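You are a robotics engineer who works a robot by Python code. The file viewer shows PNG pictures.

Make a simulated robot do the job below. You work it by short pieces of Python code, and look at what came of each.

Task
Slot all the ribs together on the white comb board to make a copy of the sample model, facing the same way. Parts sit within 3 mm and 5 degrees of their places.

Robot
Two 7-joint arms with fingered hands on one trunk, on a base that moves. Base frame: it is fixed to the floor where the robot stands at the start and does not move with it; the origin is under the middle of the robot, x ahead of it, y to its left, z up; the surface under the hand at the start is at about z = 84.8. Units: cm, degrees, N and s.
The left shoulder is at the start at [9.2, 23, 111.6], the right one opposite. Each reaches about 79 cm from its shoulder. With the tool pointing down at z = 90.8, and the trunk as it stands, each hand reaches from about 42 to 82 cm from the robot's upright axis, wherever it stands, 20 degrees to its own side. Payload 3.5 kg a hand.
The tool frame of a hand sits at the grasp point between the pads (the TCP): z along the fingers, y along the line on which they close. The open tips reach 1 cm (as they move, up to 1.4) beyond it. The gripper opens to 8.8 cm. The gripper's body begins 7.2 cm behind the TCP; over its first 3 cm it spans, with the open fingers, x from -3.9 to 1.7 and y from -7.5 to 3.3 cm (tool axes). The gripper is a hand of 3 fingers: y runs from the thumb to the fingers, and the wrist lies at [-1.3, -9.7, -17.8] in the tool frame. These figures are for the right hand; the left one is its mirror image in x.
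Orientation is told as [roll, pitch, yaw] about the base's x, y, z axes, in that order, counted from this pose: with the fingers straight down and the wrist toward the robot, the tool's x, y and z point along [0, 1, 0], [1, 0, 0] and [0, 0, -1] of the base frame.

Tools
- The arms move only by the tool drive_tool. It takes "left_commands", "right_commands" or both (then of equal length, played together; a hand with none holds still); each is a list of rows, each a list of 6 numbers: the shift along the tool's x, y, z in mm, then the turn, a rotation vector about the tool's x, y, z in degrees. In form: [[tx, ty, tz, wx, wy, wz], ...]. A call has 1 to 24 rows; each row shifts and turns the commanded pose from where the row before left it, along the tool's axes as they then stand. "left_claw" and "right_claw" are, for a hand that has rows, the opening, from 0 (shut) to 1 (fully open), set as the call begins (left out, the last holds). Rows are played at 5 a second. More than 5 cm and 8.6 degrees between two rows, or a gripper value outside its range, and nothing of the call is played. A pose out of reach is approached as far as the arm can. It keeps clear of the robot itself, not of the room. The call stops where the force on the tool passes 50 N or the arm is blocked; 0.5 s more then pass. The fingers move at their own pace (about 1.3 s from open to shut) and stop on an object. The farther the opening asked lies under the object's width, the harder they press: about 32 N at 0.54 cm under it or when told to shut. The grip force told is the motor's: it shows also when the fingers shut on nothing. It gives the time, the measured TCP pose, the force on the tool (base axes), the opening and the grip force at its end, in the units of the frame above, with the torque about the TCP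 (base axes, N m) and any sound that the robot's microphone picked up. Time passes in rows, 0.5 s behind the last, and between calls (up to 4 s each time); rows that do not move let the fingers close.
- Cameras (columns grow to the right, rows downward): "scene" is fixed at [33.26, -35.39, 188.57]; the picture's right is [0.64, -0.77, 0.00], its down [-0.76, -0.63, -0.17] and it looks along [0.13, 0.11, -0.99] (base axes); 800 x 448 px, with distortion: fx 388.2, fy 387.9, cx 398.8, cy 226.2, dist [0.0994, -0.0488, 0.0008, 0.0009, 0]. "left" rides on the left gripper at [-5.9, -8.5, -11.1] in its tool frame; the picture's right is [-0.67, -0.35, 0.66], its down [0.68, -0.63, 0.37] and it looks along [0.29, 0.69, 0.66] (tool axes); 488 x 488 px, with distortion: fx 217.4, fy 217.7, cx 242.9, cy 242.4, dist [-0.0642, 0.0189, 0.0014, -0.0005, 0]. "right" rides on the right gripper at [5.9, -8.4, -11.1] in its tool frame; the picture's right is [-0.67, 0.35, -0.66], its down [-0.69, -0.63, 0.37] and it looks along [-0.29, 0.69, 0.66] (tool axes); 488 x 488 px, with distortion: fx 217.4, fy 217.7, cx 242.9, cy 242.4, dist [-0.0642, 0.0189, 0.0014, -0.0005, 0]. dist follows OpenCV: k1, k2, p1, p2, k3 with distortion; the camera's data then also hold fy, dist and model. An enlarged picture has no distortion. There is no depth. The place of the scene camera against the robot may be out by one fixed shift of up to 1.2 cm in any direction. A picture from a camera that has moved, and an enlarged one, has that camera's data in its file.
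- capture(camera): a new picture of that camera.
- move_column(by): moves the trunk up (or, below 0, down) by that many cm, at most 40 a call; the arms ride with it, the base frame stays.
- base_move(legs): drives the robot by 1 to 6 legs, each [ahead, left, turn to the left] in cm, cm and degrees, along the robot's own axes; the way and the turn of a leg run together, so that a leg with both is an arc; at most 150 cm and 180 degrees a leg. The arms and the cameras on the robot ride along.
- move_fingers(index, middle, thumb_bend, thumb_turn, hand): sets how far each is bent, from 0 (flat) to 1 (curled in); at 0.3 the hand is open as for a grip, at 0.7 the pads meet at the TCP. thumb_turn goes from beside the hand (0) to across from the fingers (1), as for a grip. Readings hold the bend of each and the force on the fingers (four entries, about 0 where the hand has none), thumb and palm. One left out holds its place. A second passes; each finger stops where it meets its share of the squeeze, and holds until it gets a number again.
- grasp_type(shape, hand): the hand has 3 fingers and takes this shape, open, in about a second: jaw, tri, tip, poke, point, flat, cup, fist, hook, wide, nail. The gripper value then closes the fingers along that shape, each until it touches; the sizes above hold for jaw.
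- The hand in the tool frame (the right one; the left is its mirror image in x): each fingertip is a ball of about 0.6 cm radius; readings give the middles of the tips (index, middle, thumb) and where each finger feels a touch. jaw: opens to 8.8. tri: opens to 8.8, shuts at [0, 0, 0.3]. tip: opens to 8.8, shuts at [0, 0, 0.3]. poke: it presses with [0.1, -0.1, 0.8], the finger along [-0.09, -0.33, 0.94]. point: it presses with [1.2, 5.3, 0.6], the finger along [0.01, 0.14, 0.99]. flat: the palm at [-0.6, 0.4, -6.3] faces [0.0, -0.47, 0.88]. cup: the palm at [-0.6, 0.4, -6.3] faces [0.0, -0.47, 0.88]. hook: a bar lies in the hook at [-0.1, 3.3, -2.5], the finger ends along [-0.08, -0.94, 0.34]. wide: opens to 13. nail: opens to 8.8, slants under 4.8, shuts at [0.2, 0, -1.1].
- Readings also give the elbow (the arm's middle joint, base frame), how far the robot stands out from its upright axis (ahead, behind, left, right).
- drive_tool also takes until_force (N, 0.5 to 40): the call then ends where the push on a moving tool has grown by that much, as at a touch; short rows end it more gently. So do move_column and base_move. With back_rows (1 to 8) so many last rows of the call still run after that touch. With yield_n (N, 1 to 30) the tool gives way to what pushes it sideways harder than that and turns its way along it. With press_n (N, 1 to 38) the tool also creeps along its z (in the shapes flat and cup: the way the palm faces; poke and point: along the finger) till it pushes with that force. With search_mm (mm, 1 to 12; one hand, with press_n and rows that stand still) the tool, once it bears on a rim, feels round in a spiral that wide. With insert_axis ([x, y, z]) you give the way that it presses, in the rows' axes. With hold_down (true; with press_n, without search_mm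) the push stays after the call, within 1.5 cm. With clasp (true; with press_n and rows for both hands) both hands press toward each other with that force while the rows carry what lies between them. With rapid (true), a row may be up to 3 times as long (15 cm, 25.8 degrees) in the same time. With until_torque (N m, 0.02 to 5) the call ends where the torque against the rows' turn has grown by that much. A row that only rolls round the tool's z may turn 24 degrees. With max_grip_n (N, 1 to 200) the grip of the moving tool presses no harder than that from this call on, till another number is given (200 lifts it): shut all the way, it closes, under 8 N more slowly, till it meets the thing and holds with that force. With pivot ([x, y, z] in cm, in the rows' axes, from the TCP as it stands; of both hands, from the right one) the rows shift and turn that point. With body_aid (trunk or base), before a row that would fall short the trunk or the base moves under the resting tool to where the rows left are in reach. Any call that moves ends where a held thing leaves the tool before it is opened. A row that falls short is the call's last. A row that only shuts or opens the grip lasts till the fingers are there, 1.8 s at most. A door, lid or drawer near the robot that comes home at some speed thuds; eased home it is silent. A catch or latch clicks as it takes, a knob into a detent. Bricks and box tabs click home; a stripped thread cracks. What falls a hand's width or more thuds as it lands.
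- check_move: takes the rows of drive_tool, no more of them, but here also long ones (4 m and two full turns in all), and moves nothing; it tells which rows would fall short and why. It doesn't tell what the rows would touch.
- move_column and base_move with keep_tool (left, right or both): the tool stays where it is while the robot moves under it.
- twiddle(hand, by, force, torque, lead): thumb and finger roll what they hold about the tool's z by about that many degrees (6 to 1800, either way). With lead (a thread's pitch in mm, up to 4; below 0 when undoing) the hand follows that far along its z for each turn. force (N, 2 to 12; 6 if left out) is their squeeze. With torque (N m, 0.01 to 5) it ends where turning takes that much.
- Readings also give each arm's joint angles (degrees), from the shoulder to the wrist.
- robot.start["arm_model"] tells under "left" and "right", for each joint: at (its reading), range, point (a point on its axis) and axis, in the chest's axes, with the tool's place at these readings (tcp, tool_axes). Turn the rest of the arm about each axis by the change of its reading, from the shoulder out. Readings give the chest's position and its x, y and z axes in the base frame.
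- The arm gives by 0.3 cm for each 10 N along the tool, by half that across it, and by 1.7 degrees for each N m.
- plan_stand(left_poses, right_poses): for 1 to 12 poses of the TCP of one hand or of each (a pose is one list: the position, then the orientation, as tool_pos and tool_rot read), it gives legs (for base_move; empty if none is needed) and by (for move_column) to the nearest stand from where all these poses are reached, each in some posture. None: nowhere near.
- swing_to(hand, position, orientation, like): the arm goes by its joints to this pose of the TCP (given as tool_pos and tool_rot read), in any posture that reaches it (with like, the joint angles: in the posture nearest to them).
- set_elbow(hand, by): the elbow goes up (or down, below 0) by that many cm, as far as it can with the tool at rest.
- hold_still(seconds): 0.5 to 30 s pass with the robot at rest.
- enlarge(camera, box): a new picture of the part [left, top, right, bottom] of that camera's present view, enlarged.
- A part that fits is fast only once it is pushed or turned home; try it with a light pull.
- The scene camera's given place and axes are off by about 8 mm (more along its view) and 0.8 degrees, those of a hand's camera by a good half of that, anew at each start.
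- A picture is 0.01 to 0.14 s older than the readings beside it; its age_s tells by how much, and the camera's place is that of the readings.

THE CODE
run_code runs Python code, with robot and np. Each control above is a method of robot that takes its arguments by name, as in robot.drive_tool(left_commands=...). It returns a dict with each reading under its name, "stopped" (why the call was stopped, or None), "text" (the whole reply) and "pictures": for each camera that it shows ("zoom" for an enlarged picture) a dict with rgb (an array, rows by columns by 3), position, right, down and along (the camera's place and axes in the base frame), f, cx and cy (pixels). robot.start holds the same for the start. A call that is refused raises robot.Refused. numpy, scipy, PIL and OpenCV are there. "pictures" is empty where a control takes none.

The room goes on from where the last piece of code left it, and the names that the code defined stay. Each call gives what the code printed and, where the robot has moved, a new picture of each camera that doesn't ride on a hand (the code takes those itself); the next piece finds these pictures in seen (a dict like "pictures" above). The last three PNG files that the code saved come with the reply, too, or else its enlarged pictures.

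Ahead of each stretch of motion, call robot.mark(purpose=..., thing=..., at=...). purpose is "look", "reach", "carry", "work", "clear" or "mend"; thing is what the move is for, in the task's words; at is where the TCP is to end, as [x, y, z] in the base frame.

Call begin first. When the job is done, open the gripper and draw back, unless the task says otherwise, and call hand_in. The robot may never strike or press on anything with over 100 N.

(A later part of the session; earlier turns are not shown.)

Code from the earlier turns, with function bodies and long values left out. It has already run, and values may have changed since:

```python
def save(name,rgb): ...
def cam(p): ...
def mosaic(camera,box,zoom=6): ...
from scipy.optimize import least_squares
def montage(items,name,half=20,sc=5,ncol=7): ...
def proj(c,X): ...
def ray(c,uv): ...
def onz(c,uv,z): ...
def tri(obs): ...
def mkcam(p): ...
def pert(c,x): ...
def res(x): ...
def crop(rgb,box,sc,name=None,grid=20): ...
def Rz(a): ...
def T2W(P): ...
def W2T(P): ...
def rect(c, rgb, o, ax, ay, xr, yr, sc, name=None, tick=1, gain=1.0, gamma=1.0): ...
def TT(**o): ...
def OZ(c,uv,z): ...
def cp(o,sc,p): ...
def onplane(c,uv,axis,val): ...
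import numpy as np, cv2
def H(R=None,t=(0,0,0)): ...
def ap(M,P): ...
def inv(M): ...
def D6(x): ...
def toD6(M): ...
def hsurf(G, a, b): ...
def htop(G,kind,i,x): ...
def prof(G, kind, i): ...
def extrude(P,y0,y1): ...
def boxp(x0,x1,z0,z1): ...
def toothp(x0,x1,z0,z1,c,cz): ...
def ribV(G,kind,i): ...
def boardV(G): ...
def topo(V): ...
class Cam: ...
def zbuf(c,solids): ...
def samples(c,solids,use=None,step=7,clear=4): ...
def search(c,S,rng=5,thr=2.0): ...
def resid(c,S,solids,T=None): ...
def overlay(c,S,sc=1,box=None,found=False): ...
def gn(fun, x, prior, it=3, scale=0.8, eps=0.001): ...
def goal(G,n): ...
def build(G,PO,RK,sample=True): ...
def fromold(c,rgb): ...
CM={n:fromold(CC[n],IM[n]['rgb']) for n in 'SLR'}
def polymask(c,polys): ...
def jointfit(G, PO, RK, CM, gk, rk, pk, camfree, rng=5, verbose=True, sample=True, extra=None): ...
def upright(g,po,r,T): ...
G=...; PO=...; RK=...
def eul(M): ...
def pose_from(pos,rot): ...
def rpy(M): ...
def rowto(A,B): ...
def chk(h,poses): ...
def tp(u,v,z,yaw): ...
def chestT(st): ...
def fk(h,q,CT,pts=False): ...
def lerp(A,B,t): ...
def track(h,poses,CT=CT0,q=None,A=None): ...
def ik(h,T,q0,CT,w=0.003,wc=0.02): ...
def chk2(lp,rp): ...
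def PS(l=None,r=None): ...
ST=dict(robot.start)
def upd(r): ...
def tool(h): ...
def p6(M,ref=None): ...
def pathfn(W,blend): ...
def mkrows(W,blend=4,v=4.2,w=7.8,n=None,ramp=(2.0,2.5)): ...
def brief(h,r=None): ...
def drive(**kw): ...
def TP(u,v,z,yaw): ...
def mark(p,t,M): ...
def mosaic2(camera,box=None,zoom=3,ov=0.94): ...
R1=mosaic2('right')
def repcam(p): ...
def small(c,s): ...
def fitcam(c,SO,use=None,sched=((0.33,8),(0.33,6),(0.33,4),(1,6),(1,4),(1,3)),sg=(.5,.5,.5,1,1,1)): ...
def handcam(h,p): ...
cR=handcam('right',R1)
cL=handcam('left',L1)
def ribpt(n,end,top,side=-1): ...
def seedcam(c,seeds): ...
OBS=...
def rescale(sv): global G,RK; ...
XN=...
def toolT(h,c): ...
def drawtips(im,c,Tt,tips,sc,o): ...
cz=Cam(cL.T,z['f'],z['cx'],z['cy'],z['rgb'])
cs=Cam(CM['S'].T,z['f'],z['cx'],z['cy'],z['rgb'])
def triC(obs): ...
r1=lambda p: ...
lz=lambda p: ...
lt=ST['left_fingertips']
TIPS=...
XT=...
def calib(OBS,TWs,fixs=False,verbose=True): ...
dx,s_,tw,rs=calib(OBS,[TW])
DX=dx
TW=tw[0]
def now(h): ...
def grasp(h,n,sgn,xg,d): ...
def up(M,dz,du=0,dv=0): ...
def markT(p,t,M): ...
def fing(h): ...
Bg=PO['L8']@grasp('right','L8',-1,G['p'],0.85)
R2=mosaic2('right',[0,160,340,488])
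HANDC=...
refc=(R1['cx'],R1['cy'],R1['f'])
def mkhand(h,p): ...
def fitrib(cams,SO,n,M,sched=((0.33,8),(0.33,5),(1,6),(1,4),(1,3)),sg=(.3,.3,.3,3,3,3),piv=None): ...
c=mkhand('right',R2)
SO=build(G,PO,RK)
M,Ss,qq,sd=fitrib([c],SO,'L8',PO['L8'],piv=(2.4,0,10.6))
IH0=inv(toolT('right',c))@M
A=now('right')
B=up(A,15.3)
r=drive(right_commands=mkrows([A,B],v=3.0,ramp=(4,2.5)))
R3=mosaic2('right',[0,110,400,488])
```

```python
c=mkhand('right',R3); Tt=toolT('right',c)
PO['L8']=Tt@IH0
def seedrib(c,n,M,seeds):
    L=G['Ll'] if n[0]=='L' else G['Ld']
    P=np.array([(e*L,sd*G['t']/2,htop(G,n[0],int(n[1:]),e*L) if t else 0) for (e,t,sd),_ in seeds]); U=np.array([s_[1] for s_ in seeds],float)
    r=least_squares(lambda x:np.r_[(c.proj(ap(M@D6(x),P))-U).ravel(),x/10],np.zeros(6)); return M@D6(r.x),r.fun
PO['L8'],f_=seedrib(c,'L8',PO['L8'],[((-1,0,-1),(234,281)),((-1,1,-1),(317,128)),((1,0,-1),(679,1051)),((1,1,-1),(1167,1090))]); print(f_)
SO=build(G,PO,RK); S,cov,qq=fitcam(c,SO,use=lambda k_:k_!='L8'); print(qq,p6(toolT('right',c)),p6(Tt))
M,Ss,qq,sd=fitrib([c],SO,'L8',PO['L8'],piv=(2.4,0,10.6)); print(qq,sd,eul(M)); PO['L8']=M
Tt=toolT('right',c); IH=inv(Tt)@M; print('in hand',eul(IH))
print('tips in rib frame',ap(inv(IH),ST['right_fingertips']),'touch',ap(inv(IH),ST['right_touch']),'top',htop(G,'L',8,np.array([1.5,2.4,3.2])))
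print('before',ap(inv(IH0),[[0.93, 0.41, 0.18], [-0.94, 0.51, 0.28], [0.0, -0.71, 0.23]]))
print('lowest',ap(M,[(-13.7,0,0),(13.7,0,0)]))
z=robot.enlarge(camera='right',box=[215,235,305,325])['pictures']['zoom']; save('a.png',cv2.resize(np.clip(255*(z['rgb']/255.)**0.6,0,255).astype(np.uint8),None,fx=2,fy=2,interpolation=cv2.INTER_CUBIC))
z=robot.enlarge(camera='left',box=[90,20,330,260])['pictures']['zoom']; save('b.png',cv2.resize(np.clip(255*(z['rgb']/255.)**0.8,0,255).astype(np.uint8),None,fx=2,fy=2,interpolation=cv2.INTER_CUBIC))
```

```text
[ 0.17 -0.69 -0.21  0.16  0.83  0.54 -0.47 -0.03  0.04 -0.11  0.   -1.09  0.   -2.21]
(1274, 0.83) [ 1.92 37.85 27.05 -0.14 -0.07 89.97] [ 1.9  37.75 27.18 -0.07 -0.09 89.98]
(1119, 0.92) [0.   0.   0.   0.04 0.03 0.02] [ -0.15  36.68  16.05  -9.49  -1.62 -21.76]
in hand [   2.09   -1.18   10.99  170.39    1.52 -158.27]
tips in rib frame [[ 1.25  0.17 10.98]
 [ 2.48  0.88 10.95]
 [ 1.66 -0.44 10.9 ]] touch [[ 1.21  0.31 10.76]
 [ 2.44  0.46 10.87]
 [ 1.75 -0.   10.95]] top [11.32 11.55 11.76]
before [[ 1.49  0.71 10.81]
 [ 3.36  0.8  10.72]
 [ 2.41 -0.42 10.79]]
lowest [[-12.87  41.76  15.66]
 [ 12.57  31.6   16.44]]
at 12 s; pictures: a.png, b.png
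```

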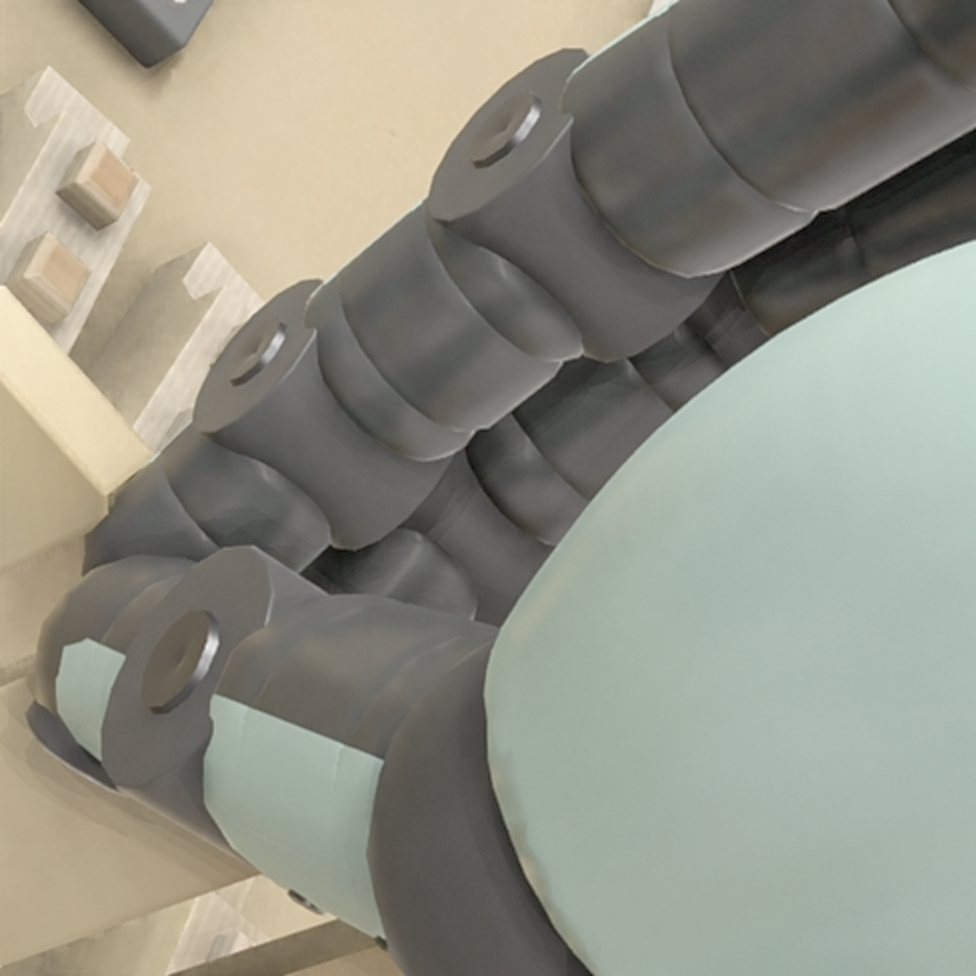

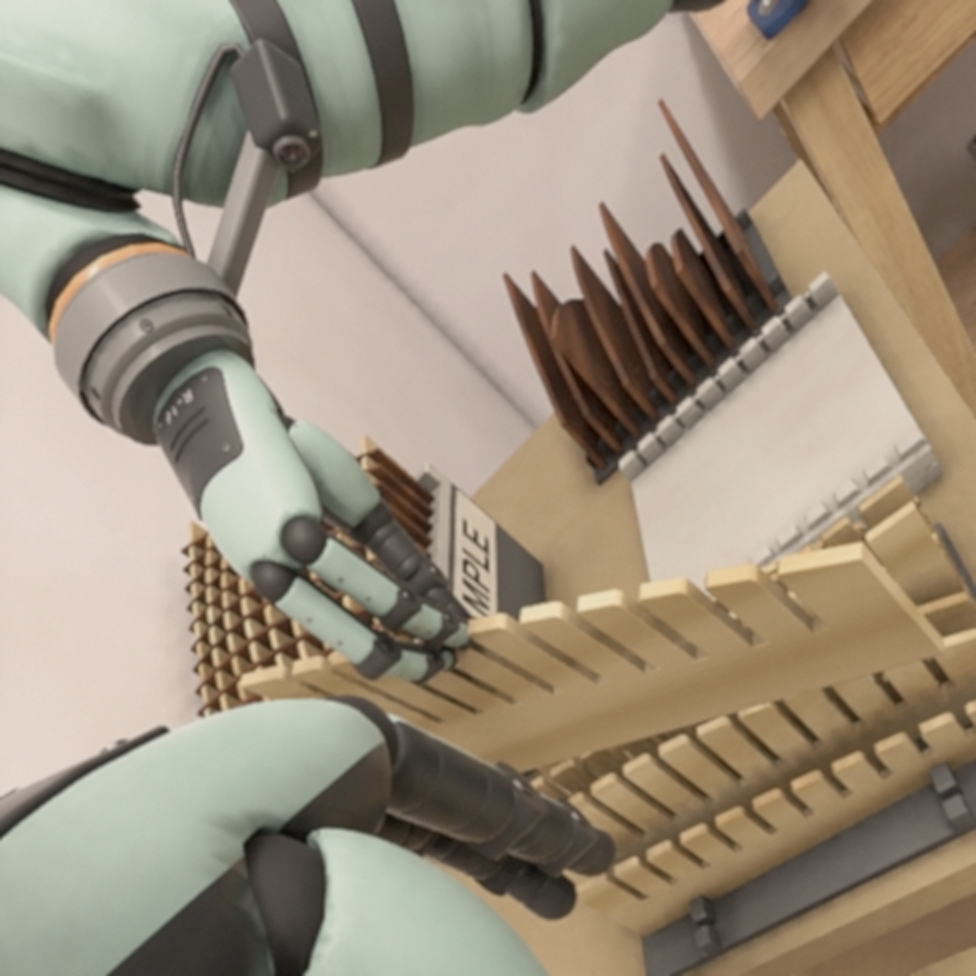

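```python
def heightmap(SO,skip,margin):
    res=0.1; x0,y0=-30,-60; Hm=np.zeros((1200,900),np.float32)
    for n,V in SO.items():
        if n in skip: continue
        m=len(V)//2
        for i in range(m):
            j=(i+1)%m; Q=V[[i,j,m+j,m+i]]; U=((Q[:,:2]-(x0,y0))/res)
            a,b=np.maximum(np.floor(U.min(0)).astype(int),0),np.ceil(U.max(0)).astype(int)+1
            sub=Hm[a[1]:b[1],a[0]:b[0]]; np.maximum(sub,Q[:,2].max(),out=sub)
    kk=int(margin/res)*2+1; Hm=cv2.dilate(Hm,cv2.getStructuringElement(cv2.MORPH_ELLIPSE,(kk,kk)))
    return lambda P:Hm[np.clip(((P[...,1]-y0)/res).astype(int),0,1199),np.clip(((P[...,0]-x0)/res).astype(int),0,899)]
def play(A,rows):
    out=[A]
    for r_ in rows:
        x=np.array(r_); x[:3]/=10; B=out[-1]@D6(x); A0=out[-1]; out+=[lerp(A0,B,.33),lerp(A0,B,.67),B]
    return out
def clearance(A,rows,IH,n,margin=0.9):
    hm=heightmap(build(G,PO,RK),[n],margin); L=G['Ll'] if n[0]=='L' else G['Ld']
    P=np.stack([np.linspace(-L,L,60),np.zeros(60),np.zeros(60)],1)
    cl=[(lambda Q:(Q[:,2]-hm(Q)).min())(ap(M@IH,P)) for M in play(A,rows)]
    return np.array(cl)[::3]
def GOAL(n): return PO['board']@goal(G,n)
A=Tt; Gp=up(GOAL('L8'),3.0)@inv(IH); print(p6(A),p6(Gp))
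W1=up(Gp,A[2,3]-Gp[2,3]+0.5,dv=2,du=-0.5)
rows=mkrows([A,W1,Gp],blend=[(7,9)],v=3.6,w=6,ramp=(3,3)); print(len(rows),clearance(A,rows,IH,'L8'))
print(robot.check_move(right_commands=rows)['text'])
```

```text
[ 1.92 37.85 27.05 -0.14 -0.07 89.97] [ 5.27 -3.91 15.12 -2.18 -9.48 22.04]
18 [ 3.23  3.19  3.34  2.34  3.05  3.81  4.31  4.63  4.66  4.94  6.22  6.27  8.04 12.17  9.69  6.6   3.71  1.9   1.18]
every row is in reach
right fingertips at the last pose, as now bent (base frame): [[63.2, -24.2, 99.1], [64.0, -25.3, 99.1], [62.5, -24.7, 99.1]]
at 12 s; pictures: scene
```

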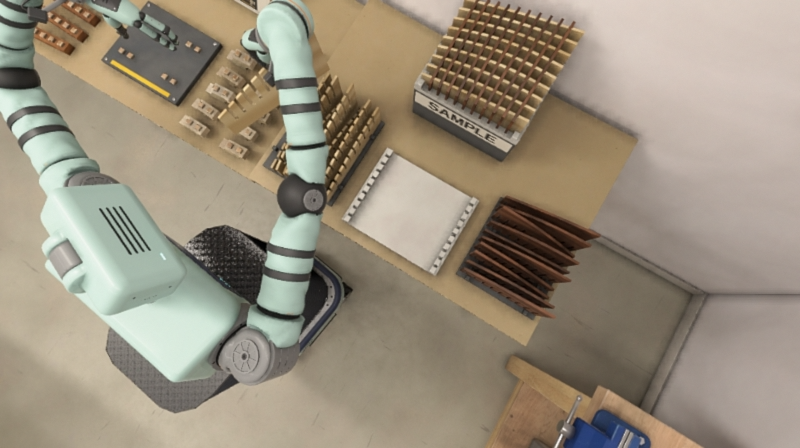

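```python
markT('carry','light rib 9 (tallest)',Gp)
r=drive(right_commands=rows); brief('right'); fing('right')
def measure(h,n,IH,box=None,show=True,obs=True,st=0,wide=False):
    p=mosaic2(h,box or ([0,60,440,488] if h=='right' else [48,60,488,488])); c=mkhand(h,p)
    PO[n]=toolT(h,c)@IH; piv=inv(IH)[:3,3]
    SO=build(G,PO,RK); best=None
    starts=[(0,0)]+([(a,b) for a in(-5,0,5) for b in(-6,-3,0,3,6) if a or b] if wide else [])
    for a,b in starts:
        M0=PO[n]@H(None,piv)@D6([0,0,0,a,0,b])@H(None,-piv)
        M,Ss,qq,sd=fitrib([c],{n:SO[n]},n,M0,piv=piv)
        if best is None or qq[1]>best[1][1]: best=(M,qq)
        if qq[1]>0.8: break
    IH2=inv(toolT(h,c))@best[0]; PO[n]=best[0]; SO=build(G,PO,RK); T0=c.T.copy()
    S,cov,qc=fitcam(c,SO,use=lambda k_:k_!=n,sched=((0.33,4),(1,6),(1,4),(1,3)))
    Tt=toolT(h,c); PO[n]=Tt@IH2
    if obs and qc[1]>0.65: OBS.append(dict(h=h,rep=repcam(p),T=c.T,tool=tool(h),st=st))
    print('cam',qc,toD6(inv(T0)@c.T),'rib',best[1],'slip',toD6(inv(IH@H(None,piv))@IH2@H(None,piv)))
    E=inv(GOAL(n))@PO[n]; print('rib vs goal',toD6(E))
    if show:
        SO=build(G,PO,RK); save('a.png',overlay(c,search(c,samples(c,SO),3),0.8))
    return Tt,IH2,c
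Tt,IH,c=measure('right','L8',IH,wide=True); print(p6(Tt),eul(IH))
```

```text
right T [ 5.36 -3.89 15.1  -1.81 -9.42 22.13] F [0.5, -0.1, -1.0] M [-0.01, 0.0, 0.03] w 0.03 g 19.8 q [ 60  52 -12  94  91 -95  30] | stop: None | t 16.8
tips [[0.63, 0.23, 0.15], [-0.93, 0.55, 0.4], [0.04, -0.52, 0.12]] ff [23.2, 10.3, 0.1, 0.0, 17.5, 0.1] bend [0.71, 0.7, 0.69, 1.0] {'right_touch': [[0.76, 0.29, 0.37], [-1.0, 0.24, 0.27], [0.05, -0.23, 0.16]]}
cam (1666, 0.91) [-0.01 -0.11  0.07 -0.03 -0.04  0.04] rib (1110, 0.24) slip [-0.22  0.02 -0.22 -6.24 -0.51  8.83]
rib vs goal [-0.06 -1.37  2.75 -6.4  -0.19  9.08]
[ 5.4  -3.92 15.   -1.81 -9.44 22.22] [   2.64   -2.54   10.9   164.02    0.05 -166.98]
at 17 s; pictures: scene, a.png
```

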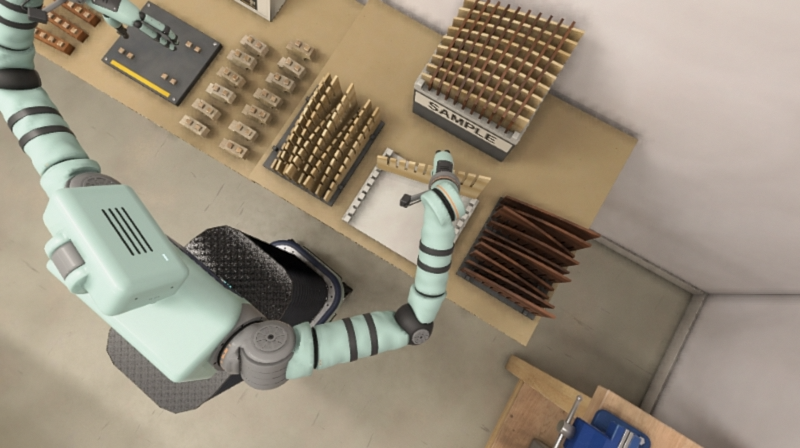

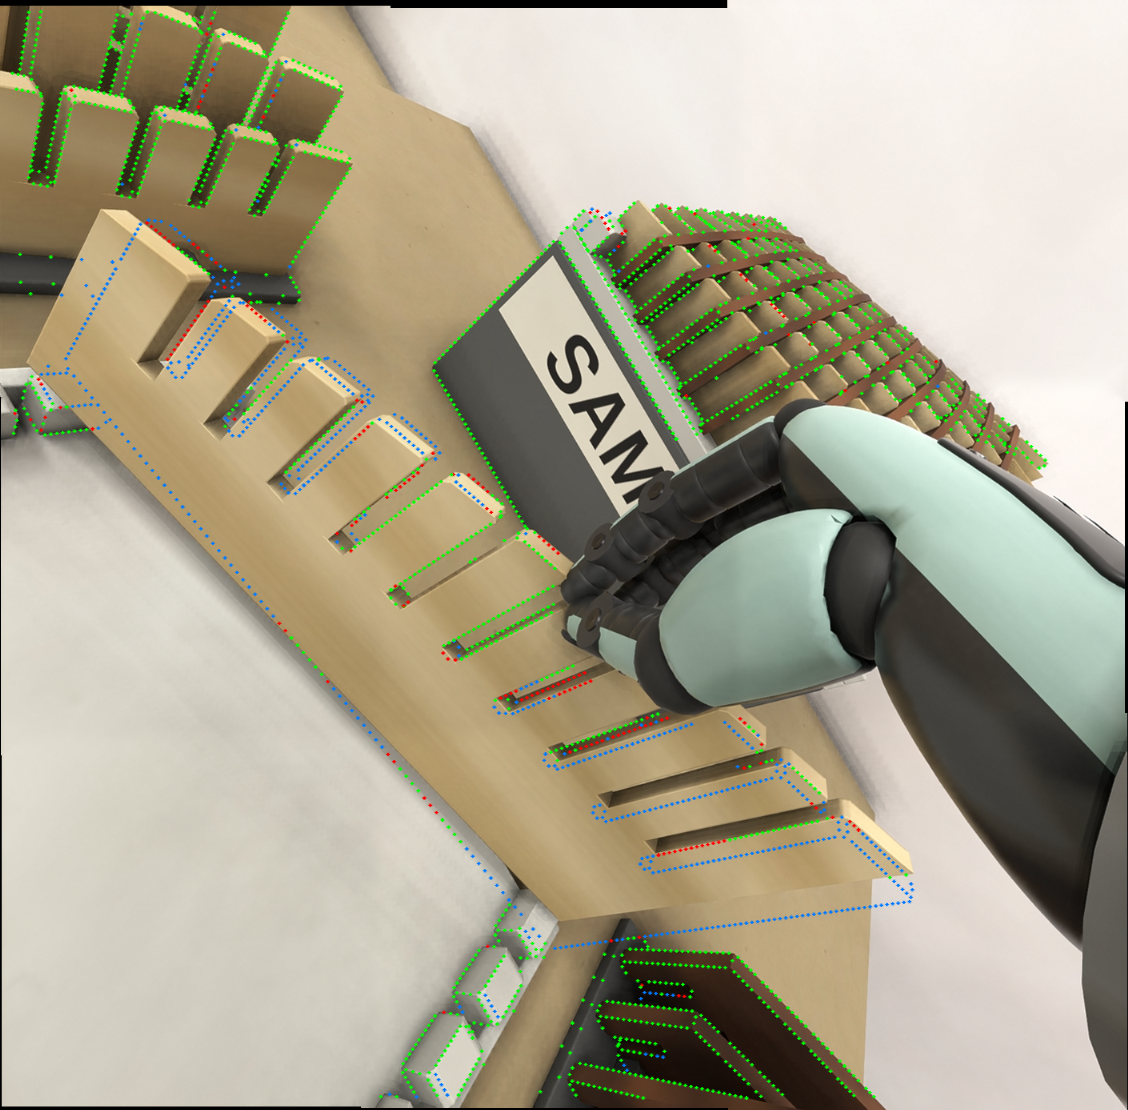

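```python
OBS.pop()
M,f_=seedrib(c,'L8',PO['L8'],[((-1,0,-1),(26/.8,361/.8)),((-1,1,-1),(102/.8,210/.8)),((1,0,-1),(559/.8,921/.8)),((1,1,-1),(914/.8,873/.8))]); print(f_)
M,Ss,qq,sd=fitrib([c],build(G,PO,RK),'L8',M,piv=(2.4,0,10.6)); PO['L8']=M; IHb=IH; IH=inv(Tt)@M
print(qq,'in hand',eul(IH),'vs goal',toD6(inv(GOAL('L8'))@M))
print('tips in rib frame',ap(inv(IH),ST['right_fingertips']),'touch',ap(inv(IH),ST['right_touch']))
z=robot.enlarge(camera='right',box=[215,235,305,325])['pictures']['zoom']; save('a.png',cv2.resize(np.clip(255*(z['rgb']/255.)**0.6,0,255).astype(np.uint8),None,fx=2,fy=2,interpolation=cv2.INTER_CUBIC))
z=robot.enlarge(camera='left',box=[150,90,260,200])['pictures']['zoom']; save('b.png',cv2.resize(np.clip(255*(z['rgb']/255.)**0.8,0,255).astype(np.uint8),None,fx=2,fy=2,interpolation=cv2.INTER_CUBIC))
z=robot.enlarge(camera='scene',box=[368,140,501,215])['pictures']['zoom']; cs=Cam(CM['S'].T,z['f'],z['cx'],z['cy'],z['rgb']); SO=build(G,PO,RK); save('c.png',overlay(cs,samples(cs,SO),2))
```

```text
[ 0.3   1.43  0.02 -1.6   1.14  0.41 -1.11  0.21 -0.   -0.    0.02  0.07  0.04  0.41]
(1145, 0.87) in hand [   2.69   -2.48   10.73  164.98   -1.36 -170.82] vs goal [-0.12 -1.36  2.93 -5.51  0.45 13.13]
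tips in rib frame [[ 1.35  0.15 11.03]
 [ 2.84  0.75 10.97]
 [ 2.05 -0.48 10.91]] touch [[ 1.22  0.25 10.82]
 [ 2.96  0.44 11.02]
 [ 1.99 -0.2  10.94]]
at 17 s; pictures: a.png, b.png, c.png
```

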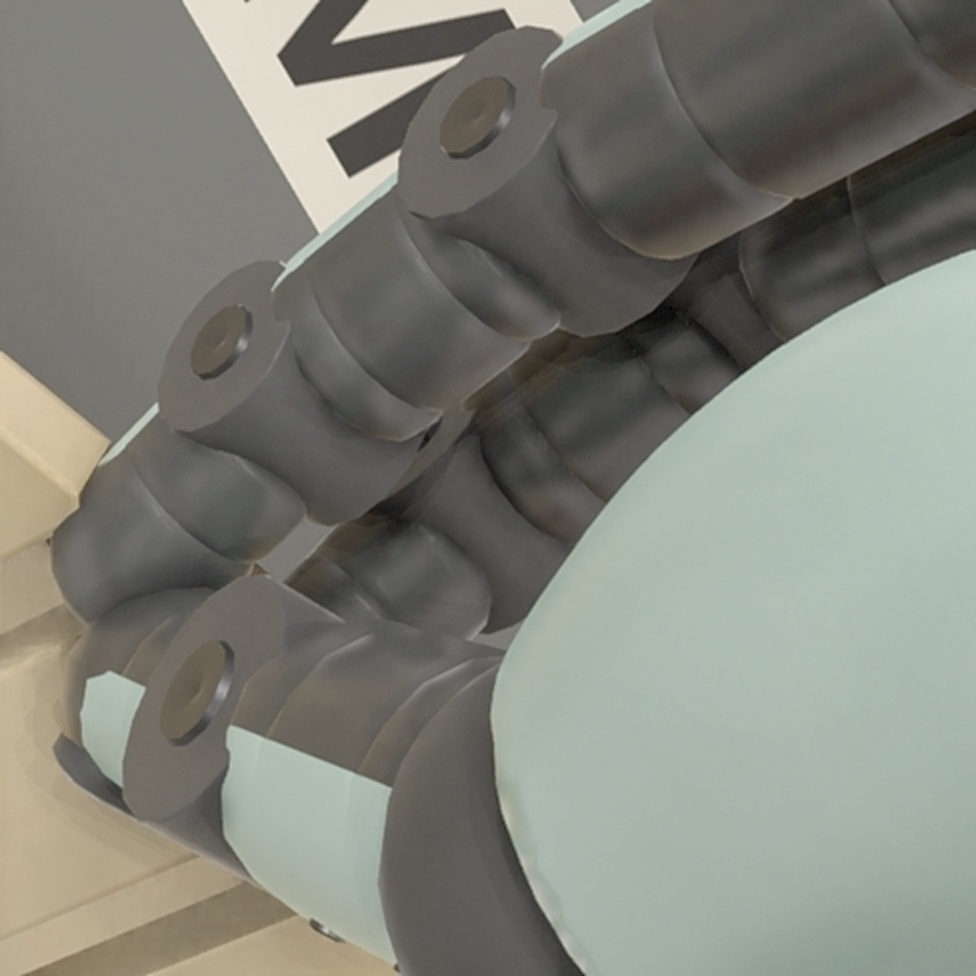

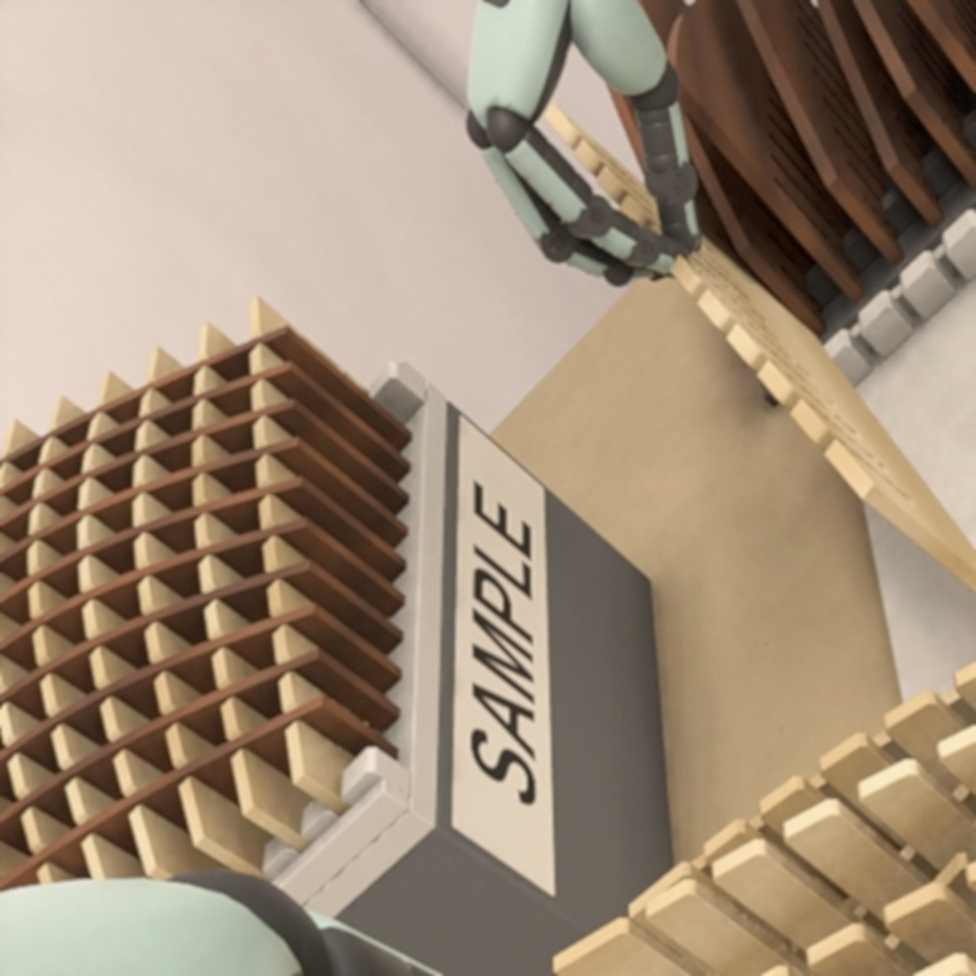

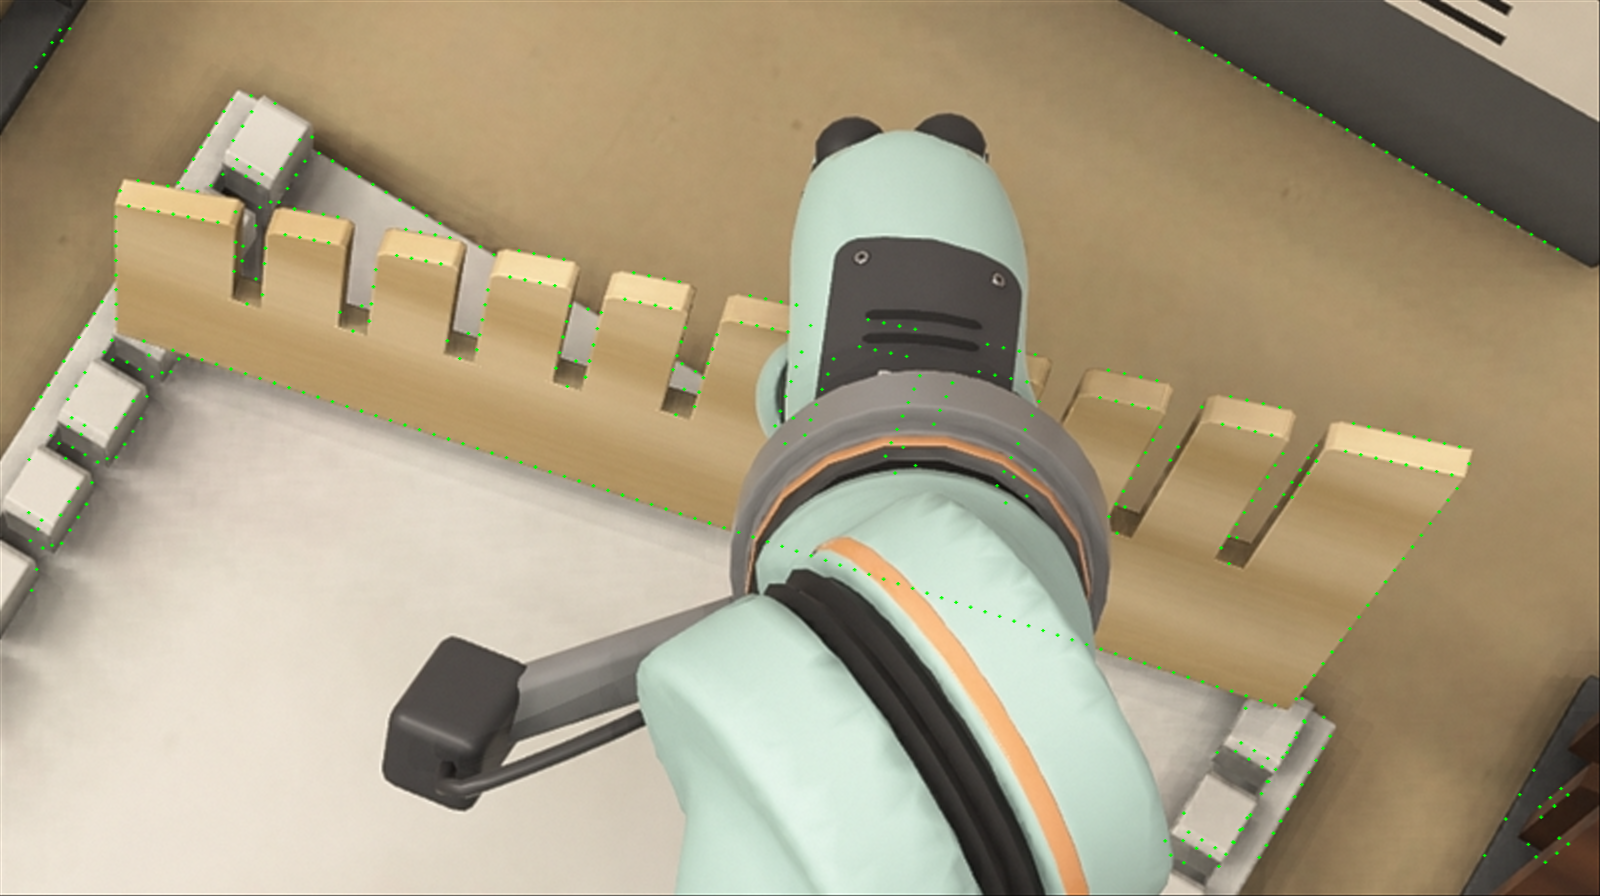

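```python
def coarse(c,n,M,piv,nbest=6,span=24):
    cs=small(c,1/3); g=cs.g(); gx=cv2.Sobel(g,cv2.CV_32F,1,0)/4; gy=cv2.Sobel(g,cv2.CV_32F,0,1)/4; maps=[]
    for k_ in range(12):
        a=np.pi*k_/12; al=np.linalg.norm(gx*np.cos(a)+gy*np.sin(a),axis=2); pe=np.linalg.norm(-gx*np.sin(a)+gy*np.cos(a),axis=2)
        m=np.clip((al-2*pe)/10,0,1); m=cv2.GaussianBlur(cv2.dilate(m,np.ones((5,5),np.uint8)),(0,0),1.5); m[cs.mask>0]=0.3; maps.append(m)
    maps=np.array(maps); V=ribV(G,n[0],int(n[1:])); c2=Cam(c.T,c.f,c.cx,c.cy,c.rgb,c.mask)
    S=samples(c2,{n:ap(M,V)},step=16)[n]; P=V[S['A'][:,0]]*(1-S['Fr'][:,None])+V[S['A'][:,1]]*S['Fr'][:,None]; Dv=V[S['A'][:,1]]-V[S['A'][:,0]]; Dv/=np.linalg.norm(Dv,axis=1,keepdims=True)
    out=[]; hh,ww=maps.shape[1:]
    for a in np.arange(-span,span+.1,2):
        for b in np.arange(-span,span+.1,1.5):
            for p_ in(-3,-1.5,0,1.5,3):
              for dx_ in(-.3,0,.3):
                Mi=M@H(None,piv)@D6([dx_,0,0,a,p_,b])@H(None,-piv); u=cs.proj(ap(Mi,P)); d=cs.proj(ap(Mi,P+0.1*Dv))-u
                kk=np.round((np.arctan2(d[:,1],d[:,0])+np.pi/2)/np.pi*12).astype(int)%12
                out.append((maps[kk,np.clip(u[:,1].astype(int),0,hh-1),np.clip(u[:,0].astype(int),0,ww-1)].mean(),Mi))
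    out.sort(key=lambda t:-t[0]); return [o[1] for o in out[:nbest]]
def measure(h,n,IH,box=None,show=True,obs=True,st=None):
    st=STAND if st is None else st
    p=mosaic2(h,box or ([0,60,440,488] if h=='right' else [48,60,488,488])); c=mkhand(h,p)
    PO[n]=toolT(h,c)@IH; piv=inv(IH)[:3,3]
    M,Ss,qq,sd=fitrib([c],{},n,PO[n],piv=piv); best=(M,qq)
    if qq[1]<0.7:
        for M0 in coarse(c,n,PO[n],piv):
            M,Ss,qq,sd=fitrib([c],{},n,M0,piv=piv)
            if qq[1]>best[1][1]: best=(M,qq)
            if qq[1]>0.75: break
    IH2=inv(toolT(h,c))@best[0]; PO[n]=best[0]; SO=build(G,PO,RK); T0=c.T.copy()
    S,cov,qc=fitcam(c,SO,use=lambda k_:k_!=n,sched=((0.33,4),(1,6),(1,4),(1,3)))
    Tt=toolT(h,c); PO[n]=Tt@IH2
    if obs and qc[1]>0.65: OBS.append(dict(h=h,rep=repcam(p),T=c.T,tool=tool(h),st=st))
    print('cam',qc,toD6(inv(T0)@c.T),'rib',best[1],'slip',toD6(inv(IH@H(None,piv))@IH2@H(None,piv)))
    print('rib vs goal',toD6(inv(GOAL(n))@PO[n]))
    if show:
        SO=build(G,PO,RK); save('a.png',overlay(c,search(c,samples(c,SO),3),0.7))
    return Tt,IH2,c
STAND=0
Gp=up(GOAL('L8'),2.5)@inv(IH); print(p6(Gp))
markT('carry','light rib 9 (tallest)',Gp)
r=drive(right_commands=mkrows([Tt,Gp],v=1,w=3)); brief('right'); fing('right')
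Tt,IH,c=measure('right','L8',IH); print(p6(Tt),eul(IH))
```

```text
[  5.24  -4.12  14.66  -3.79 -14.6    9.49]
right T [  5.11  -4.04  14.51  -3.91 -14.73   9.53] F [0.3, 0.8, -0.1] M [-0.04, -0.03, 0.02] w 0.0 g 19.9 q [ 56  52 -13 103  75 -92  46] | stop: None | t 18.4
tips [[0.63, 0.23, 0.15], [-0.93, 0.61, 0.31], [0.15, -0.51, 0.18]] ff [24.6, 10.5, 0.0, 0.1, 18.0, 0.0] bend [0.71, 0.7, 0.7, 1.0] {'right_touch': [[0.75, 0.29, 0.42], [-0.83, 0.35, 0.32], [0.05, -0.24, 0.31]]}
cam (1150, 0.81) [ 0.28 -0.31  0.02 -0.29 -0.4  -0.14] rib (1132, 0.92) slip [-0.01 -0.03 -0.03  2.01  0.79 -1.01]
rib vs goal [-0.22  0.2   2.58  1.58  0.66 -1.  ]
[  5.12  -4.04  14.75  -3.84 -14.16   9.51] [   2.78   -2.07   10.83  166.96   -1.88 -169.65]
at 18 s; pictures: scene, a.png
```

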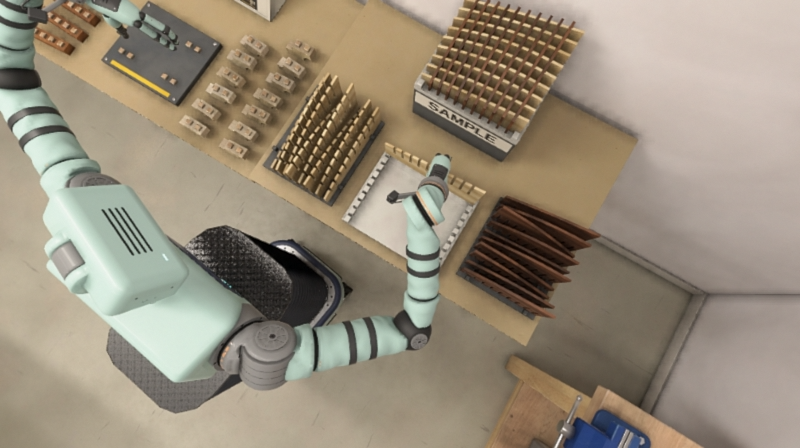

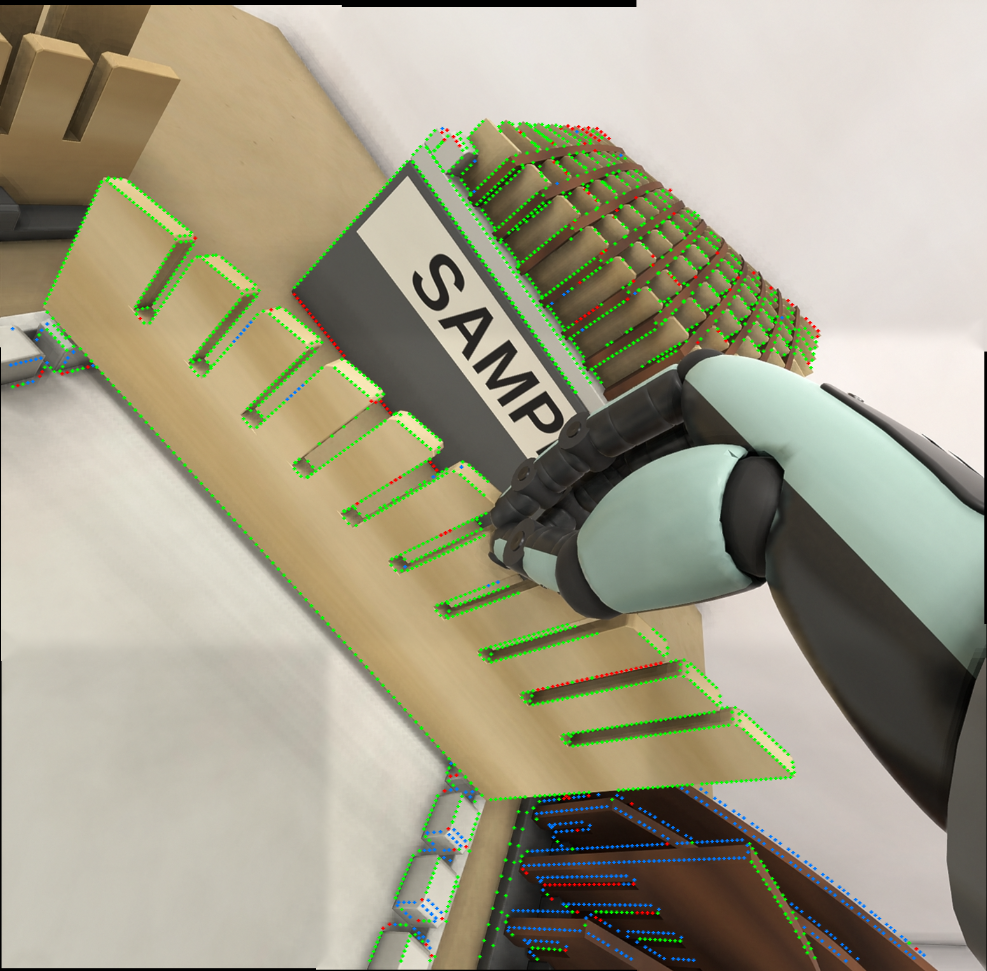

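```python
def clipz(Q,z0=2.0):
    if Q[:,2].min()>=z0: return Q
    out=[]
    for a,b in zip(Q,np.roll(Q,-1,0)):
        if a[2]>=z0: out.append(a)
        if (a[2]>=z0)!=(b[2]>=z0): out.append(a+(b-a)*(z0-a[2])/(b[2]-a[2]))
    return np.array(out)
def zbuf(c,solids):
    h,w=c.rgb.shape[:2]; iz=np.zeros((h,w),np.float32); ids=np.full((h,w),-1,np.int32); fid=0
    for name,V in solids.items():
        q=c.q(V)
        if q[:,2].max()<2.0: continue
        if q[:,2].min()>2:
            uv=np.stack([c.f*q[:,0]/q[:,2]+c.cx,c.f*q[:,1]/q[:,2]+c.cy],-1)
            if uv[:,0].max()<0 or uv[:,1].max()<0 or uv[:,0].min()>w or uv[:,1].min()>h: continue
        F,_=topo(V); last=None
        for f in F:
            Q=q[f]; n=np.cross(Q,np.roll(Q,-1,0)).sum(0); nn=np.linalg.norm(n)
            if nn<1e-9: continue
            n/=nn; d=n@Q[0]
            if last is None or n@last<0.95: fid+=1
            last=n
            if d>=-1e-6: continue
            Q=clipz(Q)
            if len(Q)<3: continue
            U=np.stack([c.f*Q[:,0]/Q[:,2]+c.cx,c.f*Q[:,1]/Q[:,2]+c.cy],-1)
            x0,y0=np.maximum(np.floor(U.min(0)).astype(int),0); x1,y1=np.minimum(np.ceil(U.max(0)).astype(int)+1,(w,h))
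            if x1<=x0 or y1<=y0: continue
            m=np.zeros((y1-y0,x1-x0),np.uint8); cv2.fillPoly(m,[np.round((U-(x0,y0))*16).astype(np.int32)],1,shift=4)
            z=((n[0]*(np.arange(x0,x1)-c.cx)/c.f)[None]+(n[1]*(np.arange(y0,y1)-c.cy)/c.f)[:,None]+n[2])/d
            z=np.clip(z,1/Q[:,2].max(),1/Q[:,2].min())
            sub=iz[y0:y1,x0:x1]; k_=(m>0)&(z>sub); sub[k_]=z[k_]; ids[y0:y1,x0:x1][k_]=fid
    return iz,ids
def samples(c,solids,use=None,step=7,clear=4):
    iz,ids=zbuf(c,solids); h,w=iz.shape; out={}
    for name,V in solids.items():
        if use is not None and not use(name): continue
        q=c.q(V); _,E=topo(V); E=E[(q[E[:,0],2]>3)&(q[E[:,1],2]>3)]
        if len(E)==0: continue
        uv=c.proj(V); ln=np.linalg.norm(uv[E[:,0]]-uv[E[:,1]],axis=1); A=[];Fr=[]
        stp=step*(2.5 if name.startswith('s_') else 1)
        for e,l in zip(E,ln):
            if l<(14 if name.startswith('s_') else 7): continue
            n=min(max(1,int((l-6)/stp)),80); t=(3+(np.arange(n)+.5)*(l-6)/n)/l
            z0,z1=q[e[0],2],q[e[1],2]; Fr+=list(t*z0/(t*z0+(1-t)*z1)); A+=[e]*n
        if not A: continue
        A=np.array(A); Fr=np.array(Fr); P=V[A[:,0]]*(1-Fr[:,None])+V[A[:,1]]*Fr[:,None]
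        p=c.proj(P); d=uv[A[:,1]]-uv[A[:,0]]; d/=np.linalg.norm(d,axis=1,keepdims=True); N=np.stack([-d[:,1],d[:,0]],1)
        ok=(p[:,0]>14)&(p[:,1]>14)&(p[:,0]<w-15)&(p[:,1]<h-15)
        A,Fr,P,p,N=A[ok],Fr[ok],P[ok],p[ok],N[ok]; z=c.q(P)[:,2]
        at=lambda M,o:M[np.round(p[:,1]+o*N[:,1]).astype(int),np.round(p[:,0]+o*N[:,0]).astype(int)]
        zs=np.stack([1/np.maximum(at(iz,o),1e-6) for o in(-1.6,0,1.6)])
        ok=(zs.max(0)>z-0.08)&(np.abs(zs-z).min(0)<0.25+3*z/c.f)&(zs.min(0)>z-0.4-8*z/c.f)
        ok&=(at(ids,-1.8)!=at(ids,1.8))&(at(ids,-1.8)==at(ids,-clear))&(at(ids,1.8)==at(ids,clear))
        if c.mask is not None: ok&=at(c.mask,0)==0
        if ok.any(): out[name]=dict(A=A[ok],Fr=Fr[ok],p=p[ok],N=N[ok])
    return out
def fitcam(c,SO,use=None,sched=((1,8),(1,5),(1,3),(1,3)),sg=(.1,.1,.1,.15,.15,.15)):
    sg=np.array(sg,float); T0=c.T.copy()
    for s,rng in sched:
        cc=c if s==1 else small(c,s)
        S=search(cc,samples(cc,SO,use,step=7 if s==1 else 4,clear=4 if s==1 else 2.2),rng)
        x,cov,r=gn(lambda x:resid(cc,S,SO,cc.T@D6(x)),np.zeros(6),lambda x:toD6(inv(T0)@cc.T@D6(x))/sg,scale=0.8 if rng<=4 else 2)
        c.T=c.T@D6(x)
    S=search(c,samples(c,SO,use),3); o=np.concatenate([np.where(s['w']>0,s['off'],9) for s in S.values()])
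    return S,cov,(len(o),round(float(np.mean(np.abs(o)<1)),2))
o=OBS.pop(); c.T=inv(TW)@o['rep']@DX['right']; T0=c.T.copy(); PO['L8']=toolT('right',c)@IH; SO=build(G,PO,RK)
S,cov,qc=fitcam(c,SO,use=lambda k_:k_!='L8'); print(qc,toD6(inv(T0)@c.T))
Tt=toolT('right',c); PO['L8']=Tt@IH; print(toD6(inv(GOAL('L8'))@PO['L8']))
SO=build(G,PO,RK); save('a.png',overlay(c,search(c,samples(c,SO),3),0.9))
def sceneview(box):
    z=robot.enlarge(camera='scene',box=box)['pictures']['zoom']; return Cam(CM['S'].T,z['f'],z['cx'],z['cy'],z['rgb'])
cs=sceneview([368,140,501,215]); save('c.png',overlay(cs,search(cs,samples(cs,SO),3),2))
```

```text
(1182, 0.4) [ 0.08 -0.19  0.01 -0.14  0.03 -0.11]
[-0.19  0.23  2.47  2.02  0.56 -1.09]
at 18 s; pictures: a.png, c.png
```

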